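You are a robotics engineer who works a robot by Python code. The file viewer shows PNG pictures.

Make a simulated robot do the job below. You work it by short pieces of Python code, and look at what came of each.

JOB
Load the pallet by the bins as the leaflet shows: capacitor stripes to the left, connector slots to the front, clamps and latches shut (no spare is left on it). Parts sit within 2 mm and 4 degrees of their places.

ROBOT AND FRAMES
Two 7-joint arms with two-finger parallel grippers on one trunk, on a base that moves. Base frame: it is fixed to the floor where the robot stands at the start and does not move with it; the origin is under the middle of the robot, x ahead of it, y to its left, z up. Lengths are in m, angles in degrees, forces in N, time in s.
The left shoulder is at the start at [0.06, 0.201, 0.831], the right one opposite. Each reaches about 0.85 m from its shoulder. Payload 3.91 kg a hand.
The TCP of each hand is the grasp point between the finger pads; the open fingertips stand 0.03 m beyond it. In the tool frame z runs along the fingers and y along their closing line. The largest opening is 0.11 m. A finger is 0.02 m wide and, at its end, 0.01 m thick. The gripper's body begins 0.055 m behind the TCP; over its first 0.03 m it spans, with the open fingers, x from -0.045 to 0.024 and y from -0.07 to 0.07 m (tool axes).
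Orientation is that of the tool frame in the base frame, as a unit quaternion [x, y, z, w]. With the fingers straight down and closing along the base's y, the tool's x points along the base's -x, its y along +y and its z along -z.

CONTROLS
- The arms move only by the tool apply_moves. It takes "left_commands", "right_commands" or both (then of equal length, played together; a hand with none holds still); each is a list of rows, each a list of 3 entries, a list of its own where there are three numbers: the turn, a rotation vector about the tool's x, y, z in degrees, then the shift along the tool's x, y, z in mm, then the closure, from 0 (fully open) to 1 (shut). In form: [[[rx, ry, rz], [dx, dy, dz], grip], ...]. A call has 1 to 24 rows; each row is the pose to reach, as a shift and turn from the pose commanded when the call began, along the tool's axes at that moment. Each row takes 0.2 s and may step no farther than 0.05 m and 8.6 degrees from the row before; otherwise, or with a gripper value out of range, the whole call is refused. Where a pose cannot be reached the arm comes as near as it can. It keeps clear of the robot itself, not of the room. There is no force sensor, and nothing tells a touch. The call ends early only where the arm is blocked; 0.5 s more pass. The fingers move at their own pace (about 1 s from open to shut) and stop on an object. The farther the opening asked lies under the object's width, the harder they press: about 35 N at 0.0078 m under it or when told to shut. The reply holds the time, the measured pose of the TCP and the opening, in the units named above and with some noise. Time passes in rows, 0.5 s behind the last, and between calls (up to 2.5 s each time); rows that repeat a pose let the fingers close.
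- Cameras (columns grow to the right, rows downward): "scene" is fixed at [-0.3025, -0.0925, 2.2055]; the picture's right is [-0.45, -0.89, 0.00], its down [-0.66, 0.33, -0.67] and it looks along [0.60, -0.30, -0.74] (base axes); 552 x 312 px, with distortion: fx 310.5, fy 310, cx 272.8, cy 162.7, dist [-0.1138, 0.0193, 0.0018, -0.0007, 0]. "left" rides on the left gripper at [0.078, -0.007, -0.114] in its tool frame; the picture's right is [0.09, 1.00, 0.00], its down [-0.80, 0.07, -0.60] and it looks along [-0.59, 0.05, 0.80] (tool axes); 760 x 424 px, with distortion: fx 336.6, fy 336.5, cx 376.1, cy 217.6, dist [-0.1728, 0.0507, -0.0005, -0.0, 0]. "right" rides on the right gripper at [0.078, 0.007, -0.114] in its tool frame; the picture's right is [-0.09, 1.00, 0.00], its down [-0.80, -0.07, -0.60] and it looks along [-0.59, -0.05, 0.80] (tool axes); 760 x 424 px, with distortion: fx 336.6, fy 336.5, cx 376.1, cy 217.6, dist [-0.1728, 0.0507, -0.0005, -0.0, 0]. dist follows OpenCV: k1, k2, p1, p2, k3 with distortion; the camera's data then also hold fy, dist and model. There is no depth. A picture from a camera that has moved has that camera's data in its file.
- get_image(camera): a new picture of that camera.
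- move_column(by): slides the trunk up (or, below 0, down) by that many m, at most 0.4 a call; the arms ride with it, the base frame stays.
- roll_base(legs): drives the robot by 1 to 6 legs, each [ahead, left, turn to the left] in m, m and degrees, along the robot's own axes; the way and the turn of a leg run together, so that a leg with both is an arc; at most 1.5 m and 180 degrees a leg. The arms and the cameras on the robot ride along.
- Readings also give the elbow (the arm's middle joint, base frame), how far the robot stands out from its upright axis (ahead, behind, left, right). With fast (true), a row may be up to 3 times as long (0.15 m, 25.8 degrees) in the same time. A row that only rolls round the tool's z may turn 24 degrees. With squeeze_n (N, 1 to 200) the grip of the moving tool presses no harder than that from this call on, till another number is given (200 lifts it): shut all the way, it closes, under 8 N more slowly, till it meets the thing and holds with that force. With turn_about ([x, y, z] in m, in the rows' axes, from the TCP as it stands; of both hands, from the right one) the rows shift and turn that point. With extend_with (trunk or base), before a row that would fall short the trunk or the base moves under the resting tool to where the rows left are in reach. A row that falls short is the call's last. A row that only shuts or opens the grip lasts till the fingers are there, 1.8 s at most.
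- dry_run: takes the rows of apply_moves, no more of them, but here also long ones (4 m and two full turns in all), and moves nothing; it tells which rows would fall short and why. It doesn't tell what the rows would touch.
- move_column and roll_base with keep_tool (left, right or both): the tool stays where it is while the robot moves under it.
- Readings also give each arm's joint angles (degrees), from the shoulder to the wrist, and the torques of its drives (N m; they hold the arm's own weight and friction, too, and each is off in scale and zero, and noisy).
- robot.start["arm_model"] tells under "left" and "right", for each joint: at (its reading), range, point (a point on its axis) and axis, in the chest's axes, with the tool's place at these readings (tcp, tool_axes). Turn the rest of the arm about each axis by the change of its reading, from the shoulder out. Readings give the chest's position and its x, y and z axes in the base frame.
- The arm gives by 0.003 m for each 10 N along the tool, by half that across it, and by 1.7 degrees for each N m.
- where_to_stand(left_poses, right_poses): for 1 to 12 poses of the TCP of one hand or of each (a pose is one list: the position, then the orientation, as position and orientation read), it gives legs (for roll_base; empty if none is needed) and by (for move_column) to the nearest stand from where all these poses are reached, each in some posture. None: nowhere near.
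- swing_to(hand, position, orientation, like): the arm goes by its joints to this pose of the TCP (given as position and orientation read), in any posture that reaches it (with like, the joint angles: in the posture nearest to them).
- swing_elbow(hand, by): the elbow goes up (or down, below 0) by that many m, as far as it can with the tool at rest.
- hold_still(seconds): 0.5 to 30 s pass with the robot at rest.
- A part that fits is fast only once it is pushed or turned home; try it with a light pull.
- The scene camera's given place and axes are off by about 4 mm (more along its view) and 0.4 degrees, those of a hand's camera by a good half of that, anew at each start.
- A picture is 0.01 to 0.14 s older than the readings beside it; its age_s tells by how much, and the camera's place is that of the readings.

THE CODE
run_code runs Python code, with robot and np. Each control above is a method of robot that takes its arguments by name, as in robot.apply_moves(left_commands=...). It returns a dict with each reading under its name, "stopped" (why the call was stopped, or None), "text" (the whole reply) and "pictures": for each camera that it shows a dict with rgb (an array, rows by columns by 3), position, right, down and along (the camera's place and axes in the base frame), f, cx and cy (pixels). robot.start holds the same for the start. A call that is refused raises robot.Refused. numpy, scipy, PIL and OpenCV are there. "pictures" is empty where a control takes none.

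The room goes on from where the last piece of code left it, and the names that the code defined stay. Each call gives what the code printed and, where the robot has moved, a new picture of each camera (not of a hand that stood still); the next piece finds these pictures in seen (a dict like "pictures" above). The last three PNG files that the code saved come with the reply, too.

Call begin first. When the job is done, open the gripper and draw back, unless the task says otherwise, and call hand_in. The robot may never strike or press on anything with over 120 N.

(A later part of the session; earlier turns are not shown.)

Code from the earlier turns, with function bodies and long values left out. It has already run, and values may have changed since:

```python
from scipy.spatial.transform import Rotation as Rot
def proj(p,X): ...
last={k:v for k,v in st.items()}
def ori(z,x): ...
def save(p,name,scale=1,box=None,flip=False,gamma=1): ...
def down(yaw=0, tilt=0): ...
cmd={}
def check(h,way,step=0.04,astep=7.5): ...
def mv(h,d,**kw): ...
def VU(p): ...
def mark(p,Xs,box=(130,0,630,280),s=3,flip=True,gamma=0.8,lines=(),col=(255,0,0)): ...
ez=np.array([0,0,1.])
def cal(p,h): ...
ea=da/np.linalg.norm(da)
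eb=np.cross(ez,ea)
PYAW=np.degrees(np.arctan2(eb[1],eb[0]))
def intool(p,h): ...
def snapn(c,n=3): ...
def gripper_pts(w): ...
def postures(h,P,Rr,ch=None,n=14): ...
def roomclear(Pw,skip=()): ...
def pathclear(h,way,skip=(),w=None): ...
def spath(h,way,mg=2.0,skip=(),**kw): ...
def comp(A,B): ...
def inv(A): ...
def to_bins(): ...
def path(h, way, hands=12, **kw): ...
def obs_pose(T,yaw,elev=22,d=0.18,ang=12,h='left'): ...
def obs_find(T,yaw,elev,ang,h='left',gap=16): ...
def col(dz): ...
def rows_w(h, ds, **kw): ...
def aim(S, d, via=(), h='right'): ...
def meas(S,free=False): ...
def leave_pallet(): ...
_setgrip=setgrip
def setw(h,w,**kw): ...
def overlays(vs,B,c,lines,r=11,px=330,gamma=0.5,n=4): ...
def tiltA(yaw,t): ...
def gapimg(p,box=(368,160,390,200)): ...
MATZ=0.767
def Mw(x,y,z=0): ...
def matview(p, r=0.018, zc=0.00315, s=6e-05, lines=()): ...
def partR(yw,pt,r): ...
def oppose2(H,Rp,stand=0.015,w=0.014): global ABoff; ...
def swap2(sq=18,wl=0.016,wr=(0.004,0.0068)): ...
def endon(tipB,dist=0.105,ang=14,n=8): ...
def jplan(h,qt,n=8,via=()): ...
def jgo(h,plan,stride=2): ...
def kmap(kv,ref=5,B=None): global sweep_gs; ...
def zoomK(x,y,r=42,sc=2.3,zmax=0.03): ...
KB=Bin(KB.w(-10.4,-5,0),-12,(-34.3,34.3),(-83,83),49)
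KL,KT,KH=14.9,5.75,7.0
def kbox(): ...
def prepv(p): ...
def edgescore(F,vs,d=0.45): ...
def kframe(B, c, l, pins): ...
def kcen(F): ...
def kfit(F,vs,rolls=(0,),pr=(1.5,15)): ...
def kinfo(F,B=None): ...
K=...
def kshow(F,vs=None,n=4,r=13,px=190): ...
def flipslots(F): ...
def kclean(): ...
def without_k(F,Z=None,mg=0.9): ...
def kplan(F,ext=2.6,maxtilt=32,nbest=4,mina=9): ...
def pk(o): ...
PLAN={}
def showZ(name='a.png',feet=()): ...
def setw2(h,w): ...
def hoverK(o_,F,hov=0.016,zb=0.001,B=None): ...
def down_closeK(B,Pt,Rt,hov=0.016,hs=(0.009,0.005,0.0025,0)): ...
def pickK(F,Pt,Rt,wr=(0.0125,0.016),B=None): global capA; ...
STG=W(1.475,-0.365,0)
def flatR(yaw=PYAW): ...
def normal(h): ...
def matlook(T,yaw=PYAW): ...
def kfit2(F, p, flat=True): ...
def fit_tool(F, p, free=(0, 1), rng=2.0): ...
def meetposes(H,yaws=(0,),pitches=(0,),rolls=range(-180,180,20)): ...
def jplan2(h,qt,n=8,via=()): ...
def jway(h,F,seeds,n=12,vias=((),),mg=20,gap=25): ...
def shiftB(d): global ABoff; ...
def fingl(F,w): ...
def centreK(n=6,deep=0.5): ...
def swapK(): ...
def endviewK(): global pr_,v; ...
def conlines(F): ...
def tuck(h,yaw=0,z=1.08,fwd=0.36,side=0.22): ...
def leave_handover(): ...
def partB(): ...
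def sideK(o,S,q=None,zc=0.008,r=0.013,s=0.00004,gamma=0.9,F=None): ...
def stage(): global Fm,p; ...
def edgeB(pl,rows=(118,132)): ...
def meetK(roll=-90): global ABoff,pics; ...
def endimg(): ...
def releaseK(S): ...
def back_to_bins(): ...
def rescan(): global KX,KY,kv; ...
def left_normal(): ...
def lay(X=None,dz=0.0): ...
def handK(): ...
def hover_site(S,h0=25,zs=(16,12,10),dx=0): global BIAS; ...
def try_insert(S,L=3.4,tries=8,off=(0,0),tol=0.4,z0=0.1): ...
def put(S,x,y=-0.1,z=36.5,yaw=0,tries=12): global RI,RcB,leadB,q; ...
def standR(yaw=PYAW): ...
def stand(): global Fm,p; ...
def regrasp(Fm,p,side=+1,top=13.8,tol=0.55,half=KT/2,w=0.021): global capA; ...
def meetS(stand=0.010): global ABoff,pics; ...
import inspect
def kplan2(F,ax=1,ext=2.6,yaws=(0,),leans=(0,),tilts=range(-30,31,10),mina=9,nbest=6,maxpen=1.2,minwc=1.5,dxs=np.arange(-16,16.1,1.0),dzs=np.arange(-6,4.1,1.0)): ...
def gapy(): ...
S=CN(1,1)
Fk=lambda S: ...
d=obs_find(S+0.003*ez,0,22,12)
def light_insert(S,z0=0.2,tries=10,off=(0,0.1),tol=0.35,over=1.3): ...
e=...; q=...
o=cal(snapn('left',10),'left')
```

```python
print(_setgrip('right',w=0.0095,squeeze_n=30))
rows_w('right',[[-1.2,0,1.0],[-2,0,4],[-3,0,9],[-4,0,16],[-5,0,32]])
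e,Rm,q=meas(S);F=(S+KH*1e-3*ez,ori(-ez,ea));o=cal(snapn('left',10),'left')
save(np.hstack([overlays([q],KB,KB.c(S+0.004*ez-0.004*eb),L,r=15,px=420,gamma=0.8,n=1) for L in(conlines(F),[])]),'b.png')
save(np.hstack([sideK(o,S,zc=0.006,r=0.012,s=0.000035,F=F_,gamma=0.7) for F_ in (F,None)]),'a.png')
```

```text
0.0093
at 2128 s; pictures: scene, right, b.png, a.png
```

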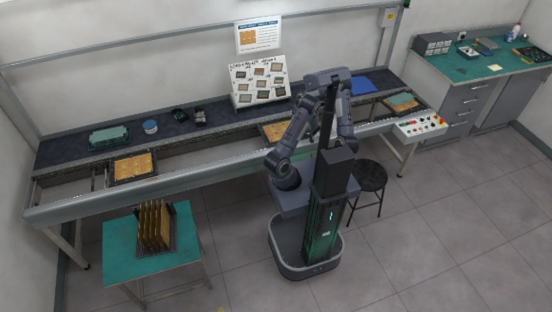

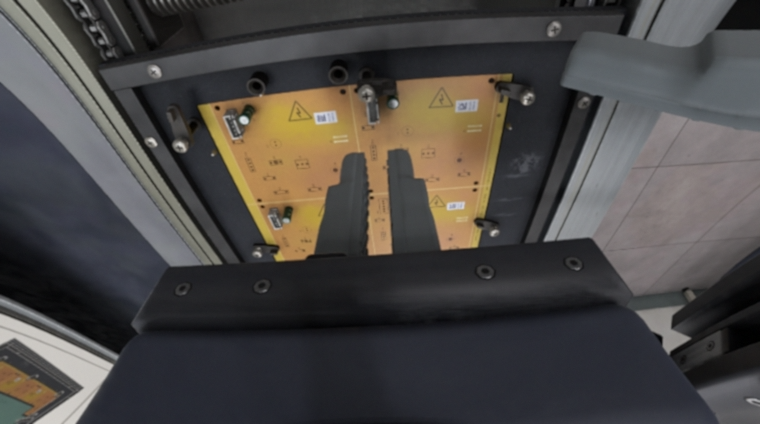

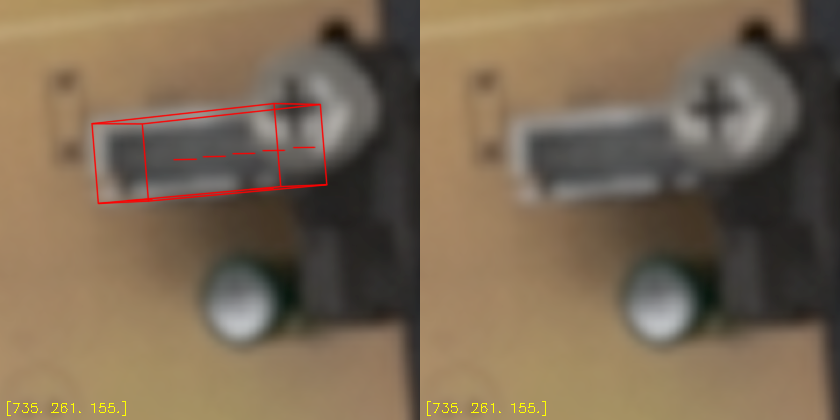

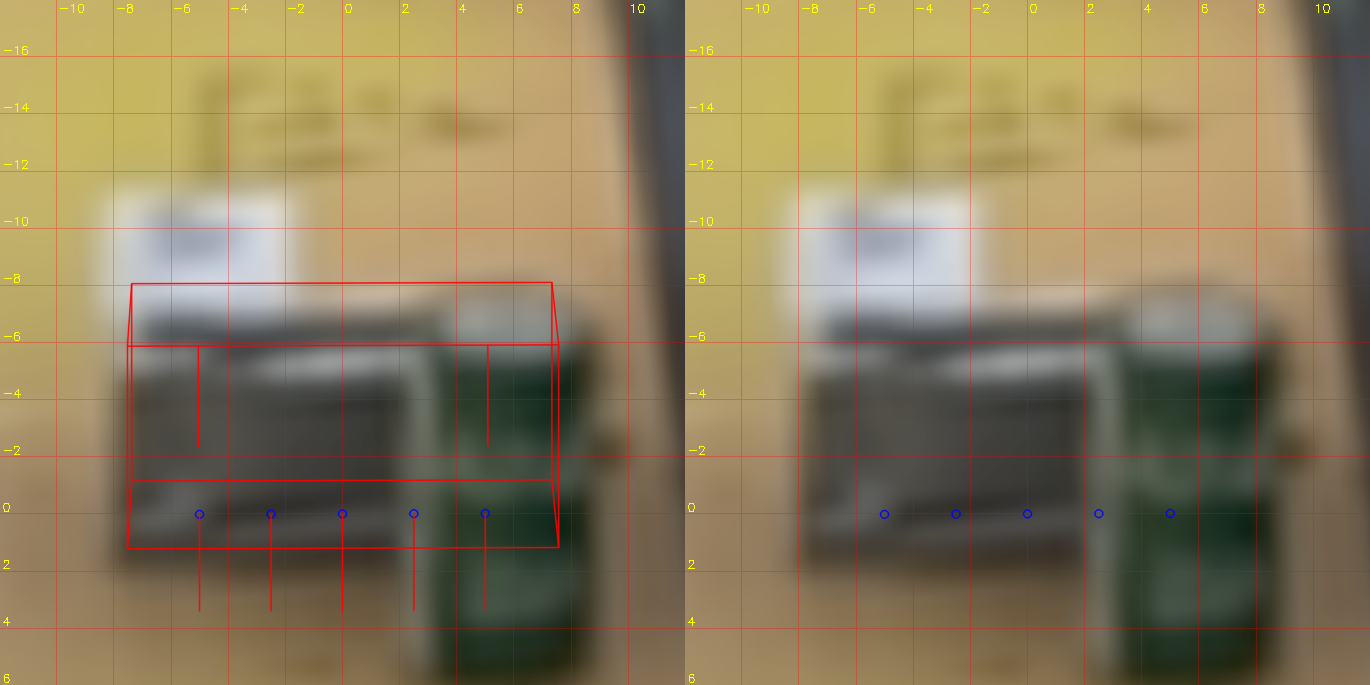

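```python
mv('left',-0.04*eb-0.03*ea+[0,0,0.03]);mv('right',[0,0,0.08])
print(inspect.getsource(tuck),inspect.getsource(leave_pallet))
```

```text
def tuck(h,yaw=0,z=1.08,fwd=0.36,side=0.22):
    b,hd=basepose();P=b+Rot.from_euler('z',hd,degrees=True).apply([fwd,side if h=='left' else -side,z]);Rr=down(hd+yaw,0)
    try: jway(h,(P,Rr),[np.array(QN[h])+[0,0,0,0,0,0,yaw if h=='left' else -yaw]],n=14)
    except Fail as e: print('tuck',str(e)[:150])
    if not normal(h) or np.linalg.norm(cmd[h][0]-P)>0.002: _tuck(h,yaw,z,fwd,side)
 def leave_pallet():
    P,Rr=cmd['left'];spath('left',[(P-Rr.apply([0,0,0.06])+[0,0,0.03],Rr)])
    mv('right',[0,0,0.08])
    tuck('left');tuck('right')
at 2130 s; pictures: scene, right, left
```

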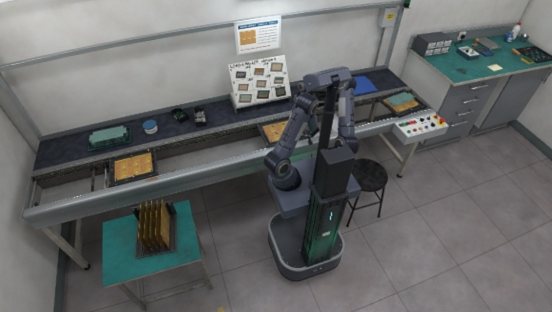

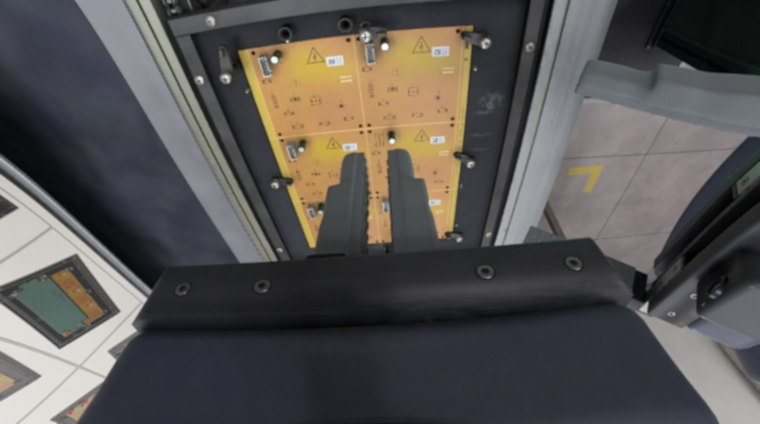

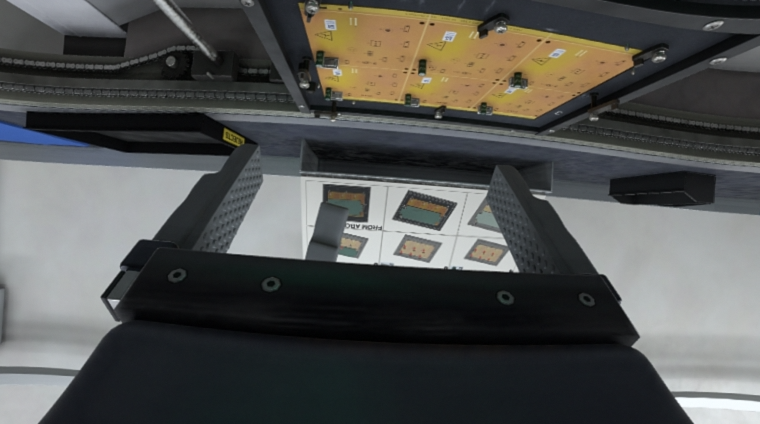

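```python
mv('left',-0.06*ea+[0,0,0.02])
tuck('left');tuck('right');print(normal('left'),normal('right'))
to_bins();rescan()
```

```text
True True
15
refine tracks 109 rms 0.23 max shift 1.5
28.364146947860718
at 2171 s; pictures: scene, right, left, a.png, b.png
```

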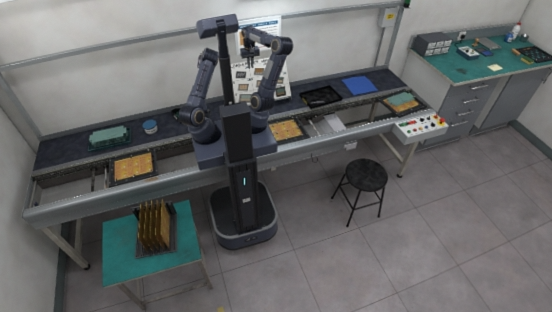

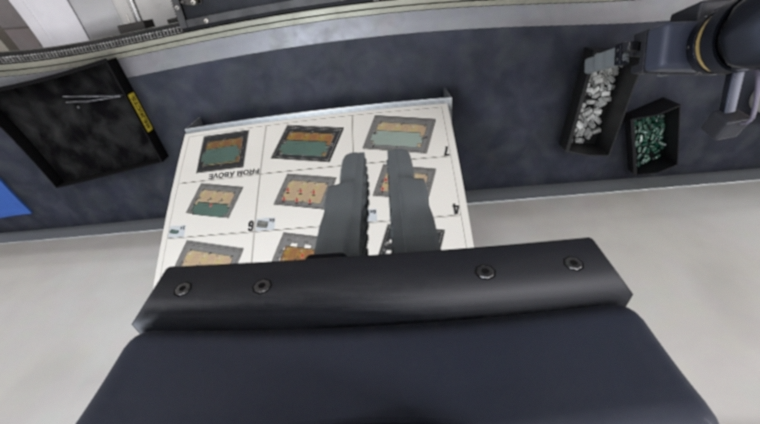

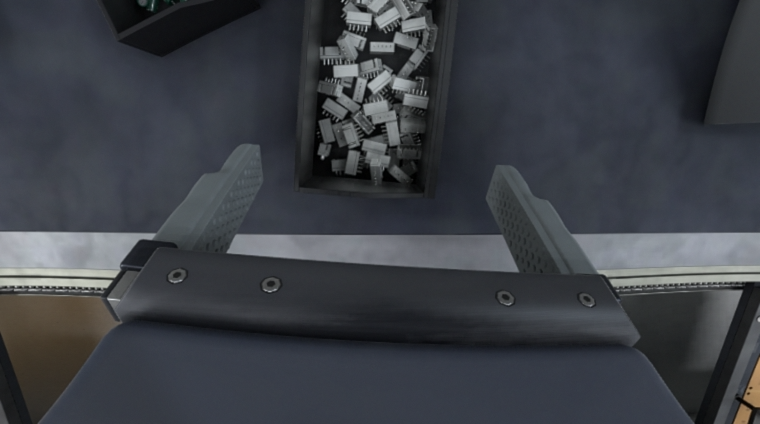

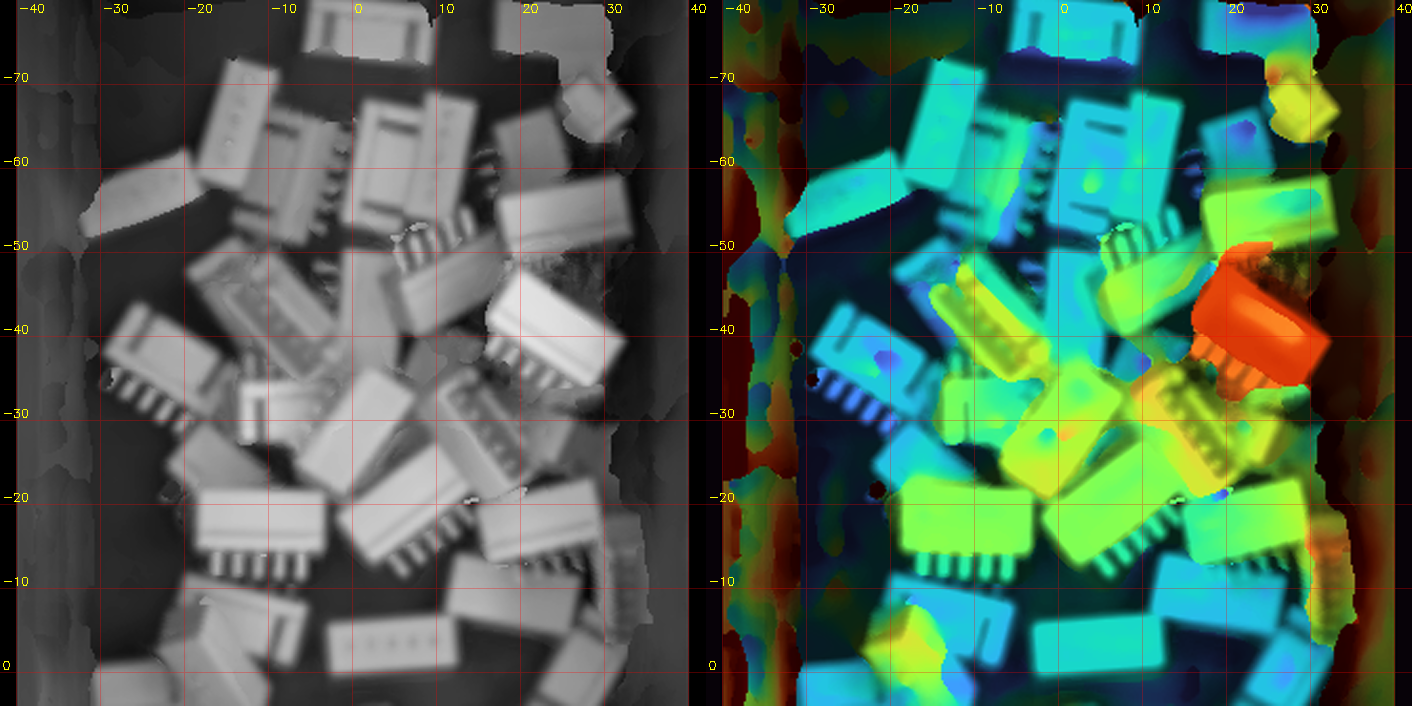

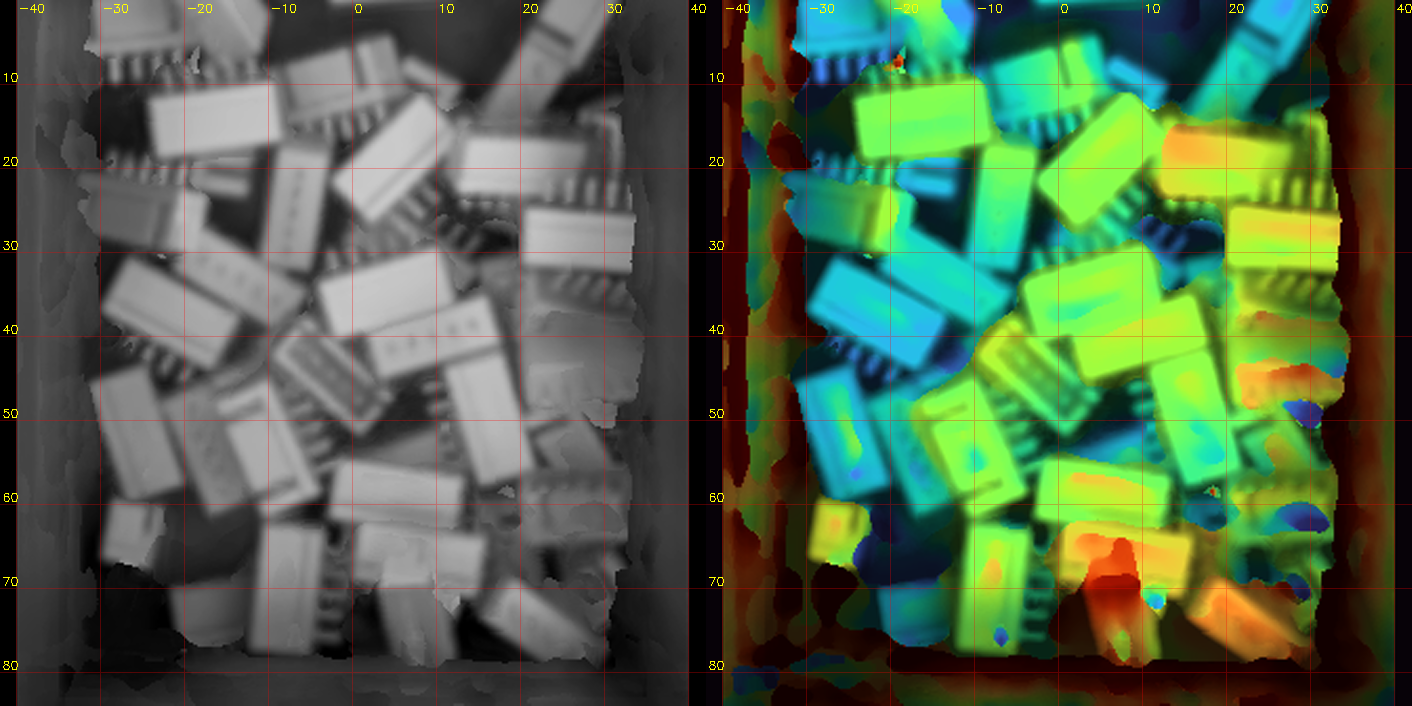

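```python
tuck('left')
K['P1']=kframe(KB,[4.7,-3.2,6.5],[1,-0.07,0],[0,0,1])
K['R1']=kframe(KB,[24,-42,24],[0.83,0.55,0],[-0.55,0.83,0])
K['T1']=kframe(KB,[-3,44.5,13],[0.7,0.7,-0.2],[0,0,-1])
import time;t0=time.time()
for k in ['P1','R1','T1','u','l','m','K5','N1','N3']:
    K[k],s=kfit(K[k],KB.vs,rolls=(0,) if k not in('T1',) else (-30,0,30));print(k,round(s,2),kinfo(K[k]))
    for ax in(0,1):
        if abs(K[k][1].as_matrix()[2,ax])>0.62: continue
        pl_=kplan2(K[k],ax,ext=2.2,leans=(0,),tilts=(-30,-15,0,15,30),mina=8,nbest=4,dzs=np.arange(-5,2.1,1.0))
        PLAN[k+'LT'[ax]]=pl_
        for o in pl_[::2]: print('    ',pk(o))
print(time.time()-t0)
```

```text
P1 0.93 c [4.4, -3.1, 6.3] len [1.0, -0.06, -0.01] slots [-0.06, -1.0, -0.02] pins [0.01, -0.02, 1.0]
R1 0.9 c [24.3, -41.2, 24.2] len [0.83, 0.55, -0.03] slots [-0.1, 0.2, 0.97] pins [-0.54, 0.81, -0.22]
T1 0.71 c [-2.9, 44.0, 12.4] len [0.72, 0.66, -0.23] slots [-0.69, 0.71, -0.12] pins [-0.08, -0.25, -0.97]
     {'cost': 2.2, 'ax': 'T', 'w': 7.9, 'area': 8.0, 'yw': 0.0, 'ln': 0.0, 't': 15.0, 'pen': 0.8, 'pen2': 1.8, 'wc': 2.9, 'dx': 3.0, 'dz': -4.0, 'yaw': 44.0}
     {'cost': 2.3, 'ax': 'T', 'w': 7.9, 'area': 8.0, 'yw': 0.0, 'ln': 0.0, 't': 15.0, 'pen': 0.8, 'pen2': 1.8, 'wc': 3.6, 'dx': 4.0, 'dz': -4.0, 'yaw': 44.0}
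u 0.76 c [0.1, -28.3, 13.4] len [0.56, -0.82, -0.1] slots [0.08, -0.07, 0.99] pins [0.82, 0.57, -0.02]
l 0.62 c [-8.2, -41.8, 12.7] len [0.64, 0.76, 0.08] slots [-0.63, 0.58, -0.52] pins [0.45, -0.28, -0.85]
m 0.7 c [15.0, -28.0, 14.6] len [0.59, 0.8, -0.02] slots [-0.63, 0.48, 0.61] pins [-0.49, 0.35, -0.8]
     {'cost': -4.1, 'ax': 'L', 'w': 17.1, 'area': 12.2, 'yw': 0.0, 'ln': 0.0, 't': 0.0, 'pen': 0.7, 'pen2': 1.7, 'wc': 3.2, 'dx': -7.0, 'dz': -1.0, 'yaw': 126.0}
     {'cost': -3.4, 'ax': 'L', 'w': 17.1, 'area': 13.0, 'yw': 0.0, 'ln': 0.0, 't': 0.0, 'pen': 0.8, 'pen2': 1.8, 'wc': 2.4, 'dx': -6.0, 'dz': -1.0, 'yaw': 126.0}
K5 0.87 c [-11.0, -17.9, 11.6] len [-1.0, -0.03, -0.03] slots [0.02, 0.03, -1.0] pins [-0.03, 1.0, 0.03]
N1 0.84 c [-16.7, 14.1, 11.7] len [0.98, -0.13, -0.13] slots [-0.14, -0.05, -0.99] pins [-0.13, -0.99, 0.07]
N3 0.66 c [-16.6, -0.5, 10.7] len [0.49, 0.7, -0.51] slots [0.84, -0.24, 0.48] pins [-0.22, 0.67, 0.71]
21.358269214630127
at 2177 s; pictures: scene, left
```

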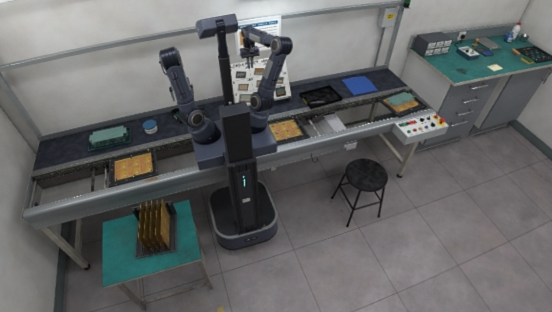

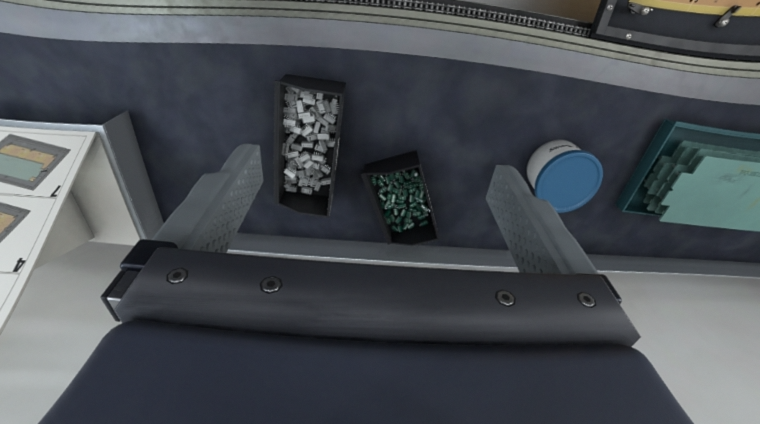

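```python
vs_=[p_ for p_ in KB.vs if 10<proj(p_,[kcen(K['m'])])[0][1]<240][:8]
save(overlays(vs_,KB,KB.c(kcen(K['m'])),conlines(K['m']),r=17,px=340,gamma=0.9,n=4),'a.png')
save(overlays(vs_,KB,KB.c(kcen(K['m'])),[],r=17,px=340,gamma=0.9,n=4),'b.png')
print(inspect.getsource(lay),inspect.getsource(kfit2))
```

```text
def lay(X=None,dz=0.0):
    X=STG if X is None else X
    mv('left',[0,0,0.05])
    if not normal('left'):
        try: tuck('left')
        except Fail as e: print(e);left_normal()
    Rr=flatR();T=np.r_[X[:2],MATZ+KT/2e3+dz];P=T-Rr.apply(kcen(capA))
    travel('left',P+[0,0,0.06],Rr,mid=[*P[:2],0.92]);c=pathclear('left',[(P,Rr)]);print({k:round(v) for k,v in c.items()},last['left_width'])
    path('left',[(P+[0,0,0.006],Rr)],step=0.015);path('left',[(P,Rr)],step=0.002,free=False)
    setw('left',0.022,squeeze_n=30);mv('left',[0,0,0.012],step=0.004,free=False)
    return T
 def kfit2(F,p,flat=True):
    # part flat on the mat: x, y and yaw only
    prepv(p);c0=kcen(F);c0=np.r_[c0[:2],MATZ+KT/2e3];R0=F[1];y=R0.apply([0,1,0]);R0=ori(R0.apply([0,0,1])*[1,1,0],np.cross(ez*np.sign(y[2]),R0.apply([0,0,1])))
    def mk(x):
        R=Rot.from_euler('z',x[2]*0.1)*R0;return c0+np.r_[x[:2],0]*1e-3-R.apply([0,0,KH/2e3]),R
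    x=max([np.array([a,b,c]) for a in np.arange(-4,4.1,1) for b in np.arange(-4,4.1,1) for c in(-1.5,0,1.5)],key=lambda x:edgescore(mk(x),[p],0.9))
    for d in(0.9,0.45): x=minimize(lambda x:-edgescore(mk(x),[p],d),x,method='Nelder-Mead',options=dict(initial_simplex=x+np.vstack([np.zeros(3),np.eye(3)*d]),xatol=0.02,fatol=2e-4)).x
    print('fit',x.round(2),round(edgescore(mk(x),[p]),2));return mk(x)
at 2177 s; pictures: a.png, b.png
```

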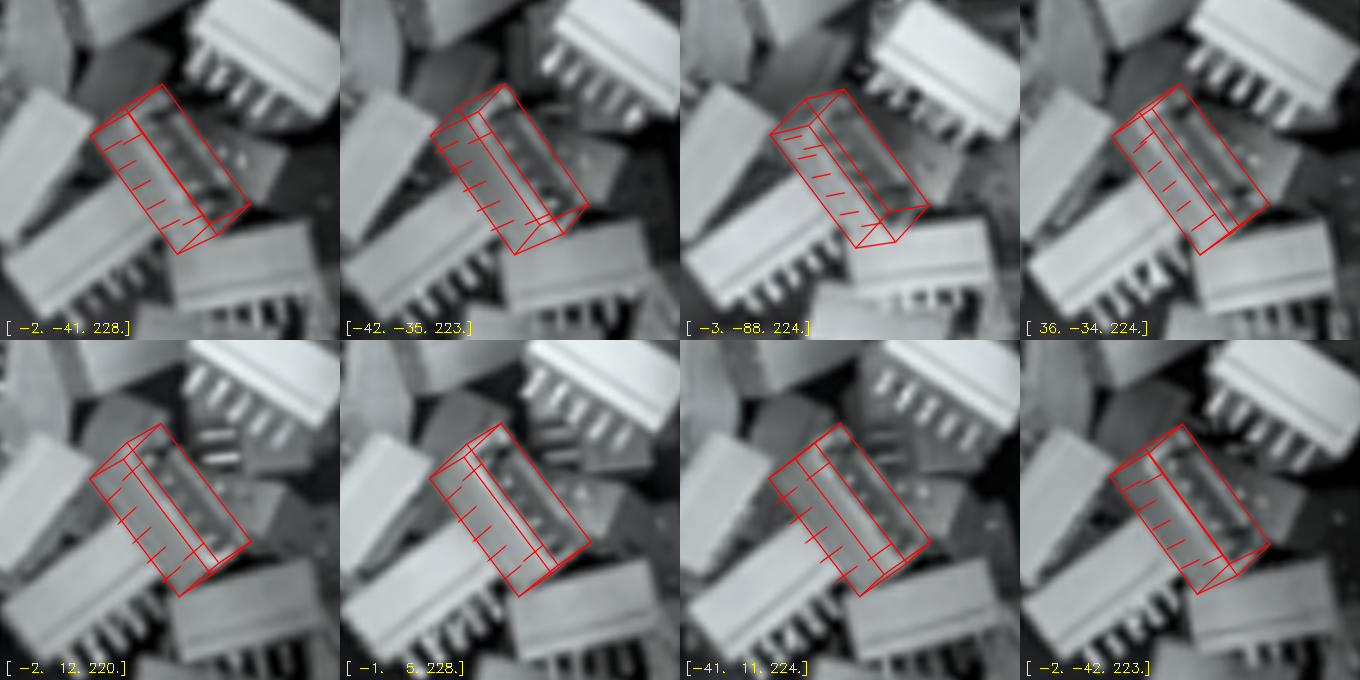

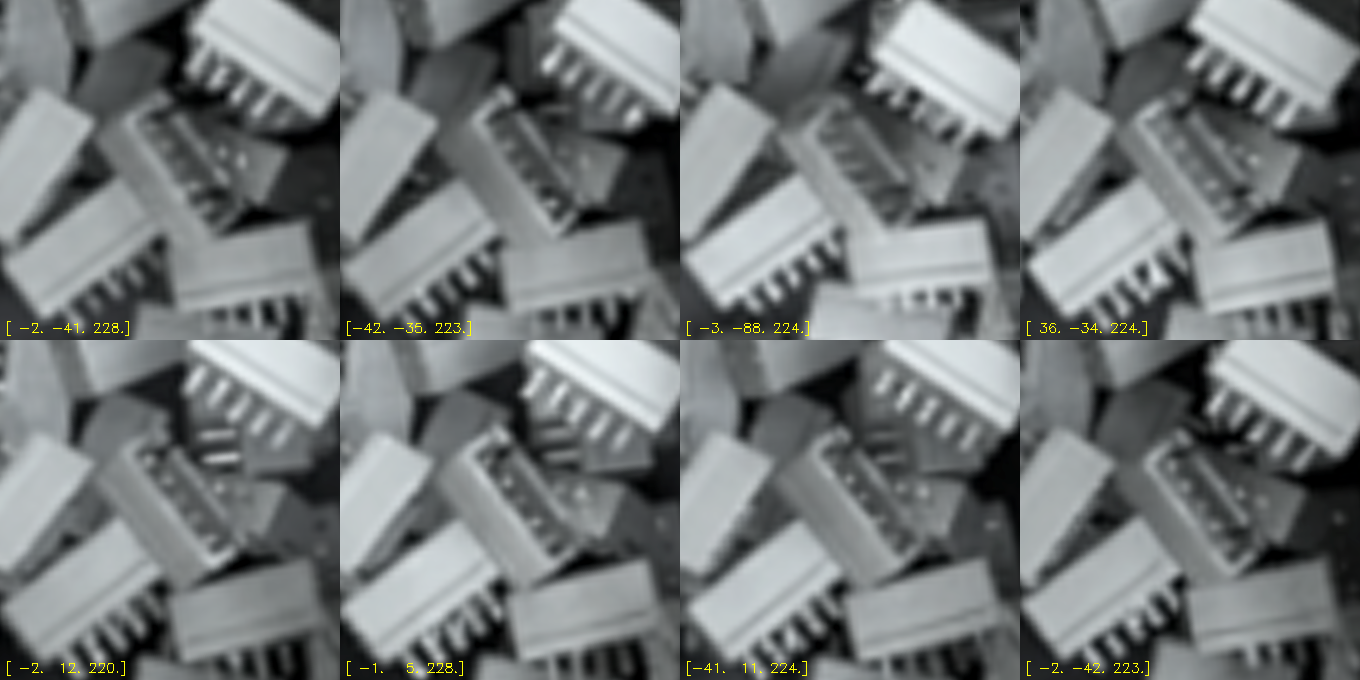

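```python
K['m']=flipslots(K['m']); print(kinfo(K['m']))
pl_=kplan2(K['m'],0,ext=2.2,leans=(-5,0,5),tilts=(-20,-15,-10,-5,0,5,10,15,20),mina=8,nbest=40,dxs=np.arange(-12,12.1,1.0),dzs=np.arange(-3,1.1,0.5))
for o in [o for o in pl_ if o['dx']>0][:14]:
    capA=comp(inv((o['P'],o['R'])),K['m']);Rr=flatR();T=np.r_[STG[:2],MATZ+KT/2e3];P=T-Rr.apply(kcen(capA))
    tipz=(P+Rr.apply([[x,0,0.02955] for x in(-.01,.01)]))[:,2].min()-MATZ
    print(pk(o),round(np.degrees(np.arccos(-Rr.apply([0,0,1])[2]))),round(tipz*1e3,1))
```

```text
c [15.0, -28.0, 14.6] len [-0.59, -0.8, 0.02] slots [0.63, -0.48, -0.61] pins [-0.49, 0.35, -0.8]
{'cost': -4.9, 'ax': 'L', 'w': 17.1, 'area': 9.5, 'yw': 0.0, 'ln': 0.0, 't': 0.0, 'pen': 0.2, 'pen2': 1.2, 'wc': 3.2, 'dx': 7.0, 'dz': -1.5, 'yaw': -54.0} 53 1.7
{'cost': -4.9, 'ax': 'L', 'w': 17.1, 'area': 8.5, 'yw': 0.0, 'ln': 0.0, 't': 5.0, 'pen': 0.0, 'pen2': 0.8, 'wc': 2.3, 'dx': 9.0, 'dz': -1.0, 'yaw': -53.0} 58 2.8
{'cost': -4.7, 'ax': 'L', 'w': 17.1, 'area': 10.5, 'yw': 0.0, 'ln': 0.0, 't': 5.0, 'pen': 0.4, 'pen2': 1.4, 'wc': 2.4, 'dx': 9.0, 'dz': -0.5, 'yaw': -53.0} 58 2.5
{'cost': -4.4, 'ax': 'L', 'w': 17.1, 'area': 13.2, 'yw': 0.0, 'ln': 0.0, 't': 5.0, 'pen': 0.4, 'pen2': 1.4, 'wc': 1.6, 'dx': 8.0, 'dz': -0.5, 'yaw': -53.0} 58 1.7
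{'cost': -4.3, 'ax': 'L', 'w': 17.1, 'area': 10.8, 'yw': 0.0, 'ln': 0.0, 't': 5.0, 'pen': 0.0, 'pen2': 0.8, 'wc': 1.5, 'dx': 8.0, 'dz': -1.0, 'yaw': -53.0} 58 2.0
{'cost': -4.1, 'ax': 'L', 'w': 17.1, 'area': 12.2, 'yw': 0.0, 'ln': 0.0, 't': 0.0, 'pen': 0.7, 'pen2': 1.7, 'wc': 3.2, 'dx': 7.0, 'dz': -1.0, 'yaw': -54.0} 53 1.4
{'cost': -4.1, 'ax': 'L', 'w': 17.1, 'area': 9.8, 'yw': 0.0, 'ln': 0.0, 't': 0.0, 'pen': 0.3, 'pen2': 1.3, 'wc': 2.4, 'dx': 6.0, 'dz': -1.5, 'yaw': -54.0} 53 0.9
{'cost': -4.0, 'ax': 'L', 'w': 17.1, 'area': 8.5, 'yw': 0.0, 'ln': 0.0, 't': 0.0, 'pen': 0.2, 'pen2': 1.2, 'wc': 4.0, 'dx': 8.0, 'dz': -1.5, 'yaw': -54.0} 53 2.5
{'cost': -3.8, 'ax': 'L', 'w': 17.8, 'area': 8.5, 'yw': 0.0, 'ln': -5.0, 't': 0.0, 'pen': 0.1, 'pen2': 1.1, 'wc': 2.8, 'dx': 9.0, 'dz': -1.0, 'yaw': -54.0} 53 3.0
{'cost': -3.6, 'ax': 'L', 'w': 17.8, 'area': 10.8, 'yw': 0.0, 'ln': -5.0, 't': 0.0, 'pen': 0.4, 'pen2': 1.4, 'wc': 2.0, 'dx': 8.0, 'dz': -1.0, 'yaw': -54.0} 53 2.2
{'cost': -3.4, 'ax': 'L', 'w': 17.1, 'area': 8.5, 'yw': 0.0, 'ln': 0.0, 't': 5.0, 'pen': 0.0, 'pen2': 0.4, 'wc': 1.6, 'dx': 8.0, 'dz': -1.5, 'yaw': -53.0} 58 2.2
{'cost': -3.4, 'ax': 'L', 'w': 17.1, 'area': 13.0, 'yw': 0.0, 'ln': 0.0, 't': 0.0, 'pen': 0.8, 'pen2': 1.8, 'wc': 2.4, 'dx': 6.0, 'dz': -1.0, 'yaw': -54.0} 53 0.6
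{'cost': -3.3, 'ax': 'L', 'w': 17.8, 'area': 9.0, 'yw': 0.0, 'ln': -5.0, 't': -5.0, 'pen': 0.3, 'pen2': 1.3, 'wc': 3.6, 'dx': 7.0, 'dz': -1.5, 'yaw': -54.0} 48 2.0
{'cost': -3.1, 'ax': 'L', 'w': 17.8, 'area': 8.5, 'yw': 0.0, 'ln': -5.0, 't': 0.0, 'pen': 0.0, 'pen2': 0.9, 'wc': 2.0, 'dx': 8.0, 'dz': -1.5, 'yaw': -54.0} 53 2.5
at 2177 s; pictures: none, as the robot has not moved
```

```python
o_=[o for o in pl_ if o['dx']==7 and o['dz']==-1 and o['t']==0 and o['ln']==0][0];F=K['m']
o_['w']=17.3
Pt,Rt,q=hoverK(o_,F,zb=0.0002)
print(np.round(last['left_joint angles']))
```

```text
w 0.0168
  servo3 [ 0.54 -0.41  0.51] 133
  servo3 [ 0.49 -0.14 -0.11] 117
[-23.  64. -26.  94.   7.  27. -54.]
at 2186 s; pictures: scene, left, a.png
```

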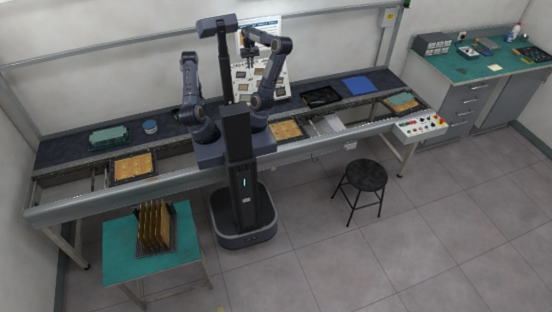

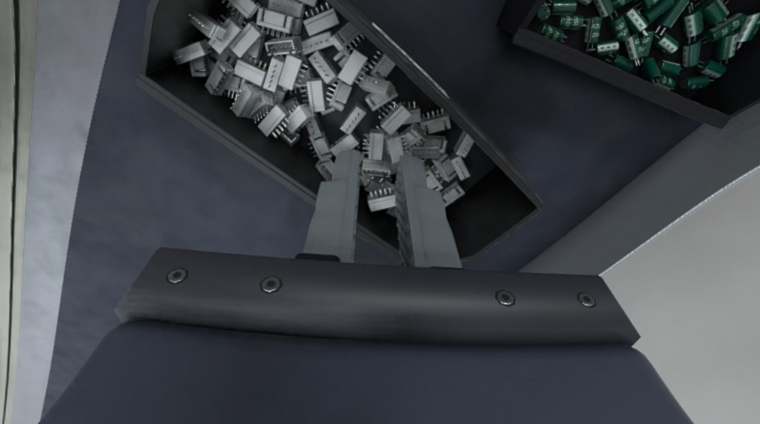

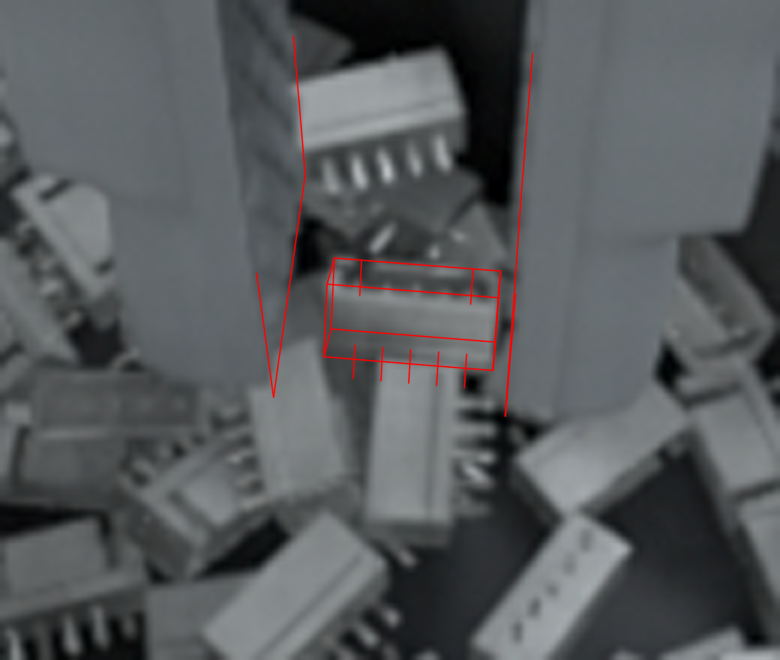

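```python
ok=pickK(F,Pt,Rt);print(ok)
```

```text
servo3 [ 0.49 -0.14 -0.11] 117
  servo3 [ 0.07 -0.59 -0.85] 113
  servo3 [-0.41 -0.34 -0.77] 109
  servo3 [-0.38 -1.05 -0.41] 108
  servo3 [-0.79 -0.32  0.27] 106
w 0.0142
0.0142
True
at 2192 s; pictures: scene, left, a.png
```

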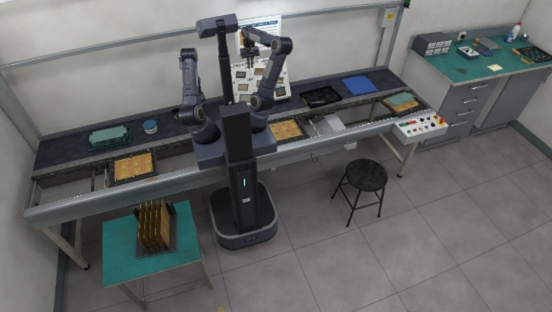

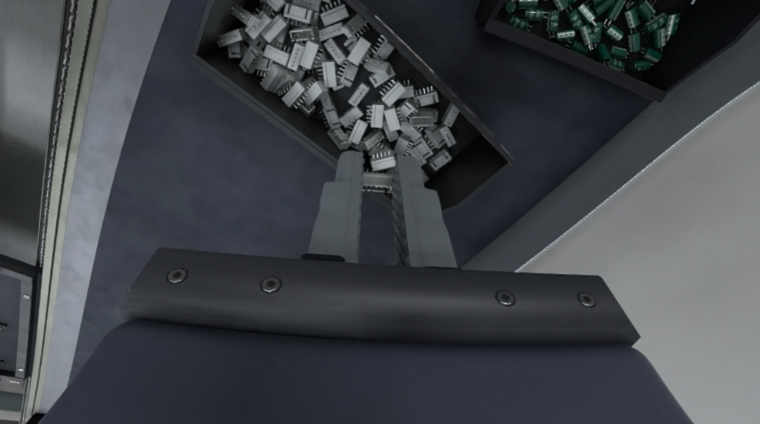

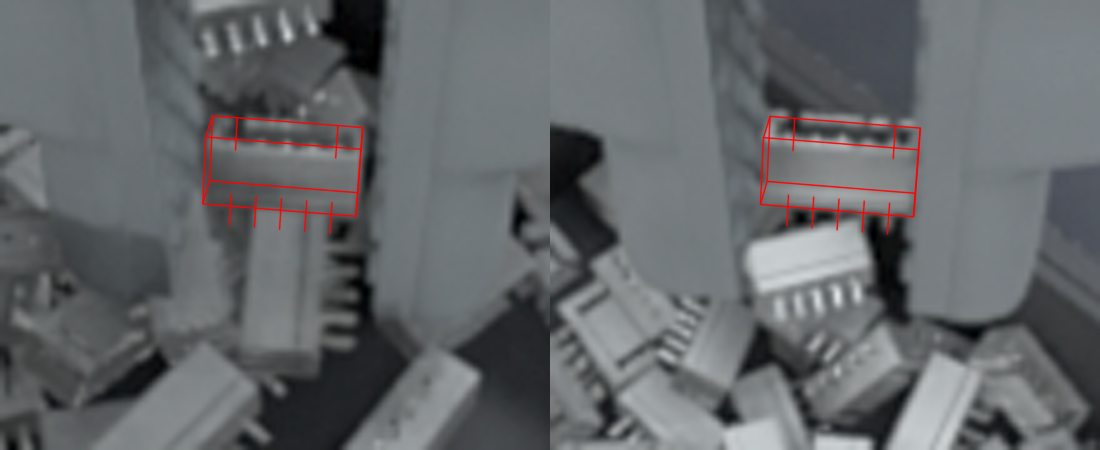

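```python
mv('left',[0,0,0.05]);q0=np.array(last['left_joint angles'])
for yw in(-180,-160,-140,-120,-100,-80,80,100,120,140,160):
    Rr=flatR(PYAW+yw);T=np.r_[STG[:2],MATZ+KT/2e3];P=T-Rr.apply(kcen(capA));ps=postures('left',P,Rr)
    print(yw,[(m_,np.round(q_).astype(int).tolist()) for m_,q_ in ps[:2]],{k:round(v) for k,v in pathclear('left',[(P,Rr)]).items()} if 0 else '',{k:round(v) for k,v in roomclear(P,Rr,0.022).items()} if 0 else '')
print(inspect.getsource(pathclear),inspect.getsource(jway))
```

```text
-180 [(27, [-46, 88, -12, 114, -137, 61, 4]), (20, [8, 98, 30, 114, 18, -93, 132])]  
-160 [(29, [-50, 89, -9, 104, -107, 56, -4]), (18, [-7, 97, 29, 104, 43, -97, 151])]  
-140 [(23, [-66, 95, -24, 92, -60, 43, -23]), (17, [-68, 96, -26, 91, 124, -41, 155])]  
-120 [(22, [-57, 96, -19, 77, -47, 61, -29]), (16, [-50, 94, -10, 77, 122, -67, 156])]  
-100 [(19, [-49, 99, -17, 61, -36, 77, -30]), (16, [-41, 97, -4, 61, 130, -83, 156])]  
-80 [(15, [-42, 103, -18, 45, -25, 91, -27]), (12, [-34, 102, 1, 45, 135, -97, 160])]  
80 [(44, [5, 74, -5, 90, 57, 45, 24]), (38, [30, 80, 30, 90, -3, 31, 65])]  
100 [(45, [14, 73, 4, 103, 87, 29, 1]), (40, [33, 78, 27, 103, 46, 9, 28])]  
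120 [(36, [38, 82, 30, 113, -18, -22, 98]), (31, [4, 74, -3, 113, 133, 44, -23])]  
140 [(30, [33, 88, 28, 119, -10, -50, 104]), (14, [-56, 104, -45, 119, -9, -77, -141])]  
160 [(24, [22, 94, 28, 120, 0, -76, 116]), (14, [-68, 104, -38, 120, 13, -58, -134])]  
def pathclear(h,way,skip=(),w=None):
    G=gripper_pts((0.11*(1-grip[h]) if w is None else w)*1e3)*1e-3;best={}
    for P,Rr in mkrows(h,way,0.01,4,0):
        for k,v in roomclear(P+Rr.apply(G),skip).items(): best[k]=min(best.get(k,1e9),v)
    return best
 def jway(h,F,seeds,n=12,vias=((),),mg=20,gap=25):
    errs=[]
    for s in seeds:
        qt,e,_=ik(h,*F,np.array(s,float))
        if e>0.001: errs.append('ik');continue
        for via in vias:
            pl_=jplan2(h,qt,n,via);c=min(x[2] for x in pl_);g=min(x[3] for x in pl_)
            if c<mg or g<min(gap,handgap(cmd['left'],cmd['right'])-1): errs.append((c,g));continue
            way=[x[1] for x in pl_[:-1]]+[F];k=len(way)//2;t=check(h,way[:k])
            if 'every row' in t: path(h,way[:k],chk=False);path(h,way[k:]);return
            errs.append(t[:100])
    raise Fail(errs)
at 2193 s; pictures: scene, left
```

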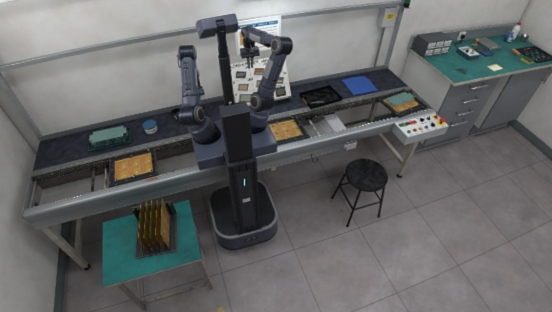

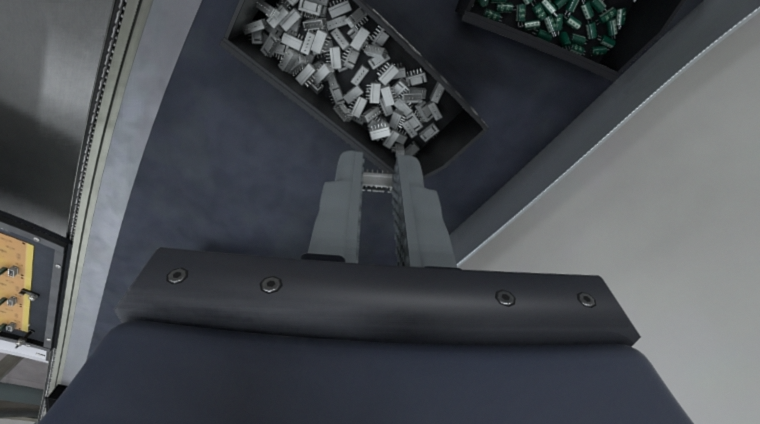

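```python
for yw in(-180,-160,-140,100,120,140,160):
    Rr=flatR(PYAW+yw);T=np.r_[STG[:2],MATZ+KT/2e3];P=T-Rr.apply(kcen(capA));G=gripper_pts(22)*1e-3
    print(yw,{k:round(v) for k,v in roomclear(P+Rr.apply(G),()).items()},VU(P+Rr.apply([0,0,-0.24])).round(3),(P+Rr.apply([0,0,-0.24]))[2].round(3))
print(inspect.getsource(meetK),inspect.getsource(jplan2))
```

```text
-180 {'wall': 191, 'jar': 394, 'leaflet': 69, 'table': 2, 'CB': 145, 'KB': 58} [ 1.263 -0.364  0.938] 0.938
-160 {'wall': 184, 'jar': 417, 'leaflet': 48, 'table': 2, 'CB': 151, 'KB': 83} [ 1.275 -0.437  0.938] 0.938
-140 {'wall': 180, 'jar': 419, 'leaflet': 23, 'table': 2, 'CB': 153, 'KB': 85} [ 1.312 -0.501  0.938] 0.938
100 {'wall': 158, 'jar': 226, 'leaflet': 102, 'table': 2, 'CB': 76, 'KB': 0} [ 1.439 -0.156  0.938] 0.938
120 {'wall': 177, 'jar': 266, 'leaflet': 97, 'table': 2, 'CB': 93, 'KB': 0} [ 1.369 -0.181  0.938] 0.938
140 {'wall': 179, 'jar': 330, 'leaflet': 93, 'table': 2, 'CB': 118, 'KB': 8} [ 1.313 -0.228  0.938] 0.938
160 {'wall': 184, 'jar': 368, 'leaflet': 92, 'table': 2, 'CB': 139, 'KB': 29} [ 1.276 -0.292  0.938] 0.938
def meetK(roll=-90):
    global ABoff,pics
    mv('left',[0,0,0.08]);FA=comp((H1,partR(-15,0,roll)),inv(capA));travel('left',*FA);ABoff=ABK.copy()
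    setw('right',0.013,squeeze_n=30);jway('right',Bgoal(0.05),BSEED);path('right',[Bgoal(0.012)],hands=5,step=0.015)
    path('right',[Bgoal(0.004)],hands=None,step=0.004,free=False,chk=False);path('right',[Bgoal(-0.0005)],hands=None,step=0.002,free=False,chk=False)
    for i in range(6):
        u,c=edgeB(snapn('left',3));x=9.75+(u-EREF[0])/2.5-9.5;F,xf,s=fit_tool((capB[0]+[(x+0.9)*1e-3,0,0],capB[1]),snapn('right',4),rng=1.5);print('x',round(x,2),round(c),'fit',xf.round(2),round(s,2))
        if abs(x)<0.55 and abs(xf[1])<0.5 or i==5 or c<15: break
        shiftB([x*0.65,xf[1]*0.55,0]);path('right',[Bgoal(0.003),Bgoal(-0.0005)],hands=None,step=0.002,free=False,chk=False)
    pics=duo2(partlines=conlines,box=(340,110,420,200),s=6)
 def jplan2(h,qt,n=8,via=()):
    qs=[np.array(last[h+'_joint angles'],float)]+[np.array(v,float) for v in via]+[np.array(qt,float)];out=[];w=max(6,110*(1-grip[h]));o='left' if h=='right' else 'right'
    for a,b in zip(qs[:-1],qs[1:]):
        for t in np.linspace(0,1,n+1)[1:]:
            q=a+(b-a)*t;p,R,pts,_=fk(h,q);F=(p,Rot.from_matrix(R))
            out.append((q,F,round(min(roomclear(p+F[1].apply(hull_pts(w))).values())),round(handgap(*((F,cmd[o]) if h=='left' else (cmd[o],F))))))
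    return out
at 2193 s; pictures: none, as the robot has not moved
```

```python
Rr=flatR(PYAW-165);T=np.r_[STG[:2],MATZ+KT/2e3];P=T-Rr.apply(kcen(capA))
mv('left',np.r_[(P-cmd['left'][0])[:2]*0.8,0.0])
jway('left',(P+[0,0,0.07],Rr),[[-49,85,-10,106,-112,57,-3]]);print(np.round(last['left_joint angles']),last['left_width'])
pl=snapn('left',5)
save(np.hstack([mark(intool(pl,'left'),[],box=(345,145,410,205),s=9,gamma=0.8,lines=L) for L in(conlines(capA),[])]),'a.png')
print(check('left',[(P+[0,0,0.006],Rr),(P,Rr)]))
```

```text
[ -83.   90.  -38.  115. -104.   20.    9.] 0.0142
every row is in reach
at 2201 s; pictures: scene, left, a.png
```

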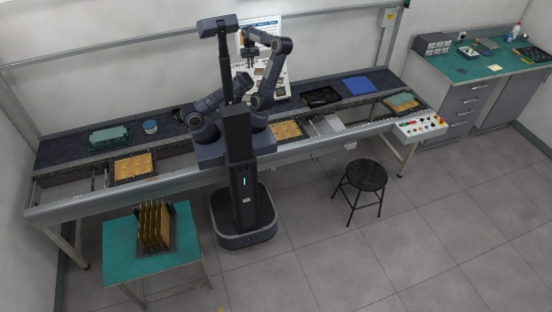

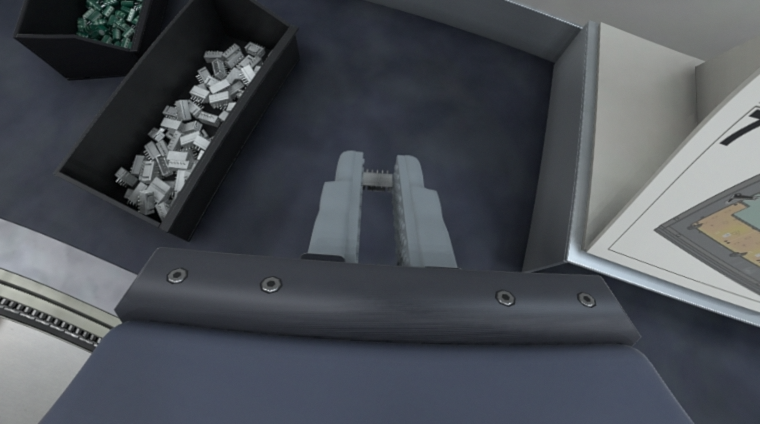

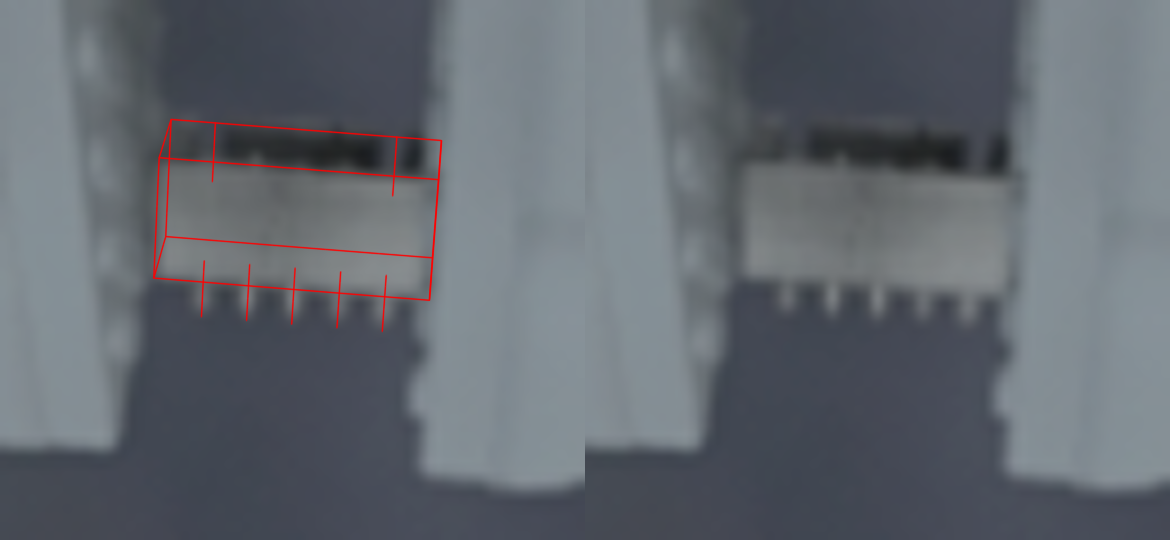

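```python
path('left',[(P+[0,0,0.006],Rr)],step=0.015);path('left',[(P+[0,0,0.0003],Rr)],step=0.002,free=False)
Fm=comp((P,Rr),capA)
setw('left',0.022,squeeze_n=30);mv('left',[0,0,0.012],step=0.004,free=False);mv('left',[0,0,0.06])
setw('left',0.04);Rv=down(PYAW,0)
jway('left',(T+[0,0,0.10],Rv),[[-41,75,-26,93,18,25,14]]);print(np.round(last['left_joint angles']))
p=matlook(T);Fm=kfit2(Fm,p)
save(mark(p,[],box=(340,110,420,180),s=7,gamma=0.8,lines=conlines(Fm)),'b.png')
```

```text
[-33.  61. -12.  98. -15.  32.  40.]
fit [1.7  0.2  0.17] 0.95
at 2214 s; pictures: scene, left, b.png
```

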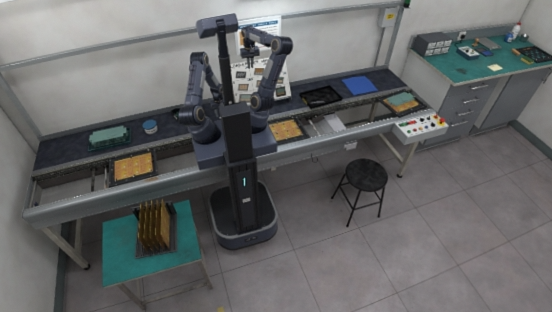

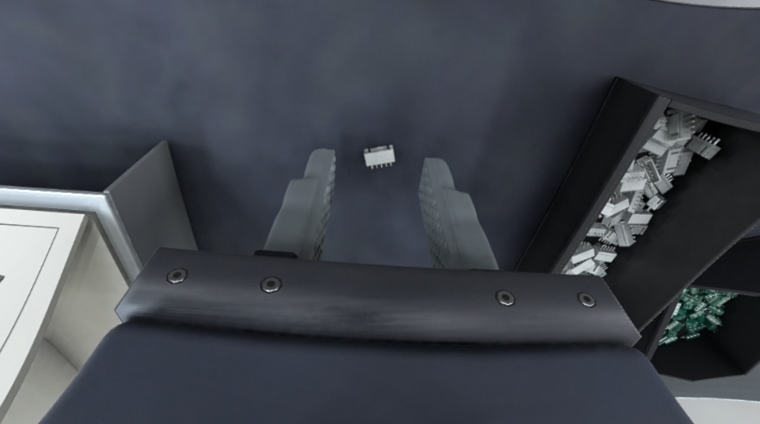

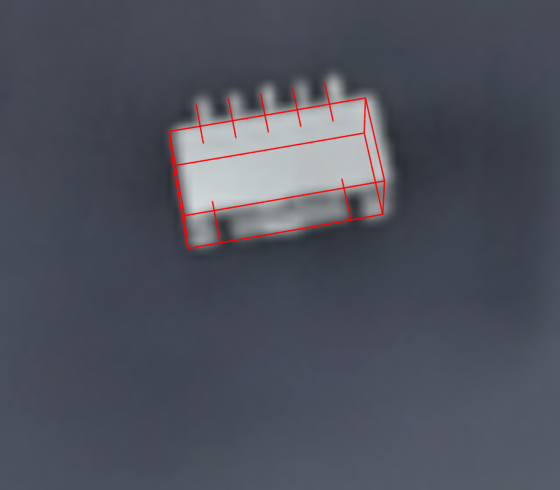

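```python
capB=(np.array([0.0086,0,0.0257]),Rot.identity())
regrasp(Fm,p)
```

```text
off [ 0.56 -0.58  0.09] 0.97
off [ 0.54 -0.7   0.07] 0.97
w 0.0142 0.0142 held [-0.03 -0.44 -0.14] 0.95
[14.3103  0.     26.675 ]
at 2221 s; pictures: scene, left, a.png
```

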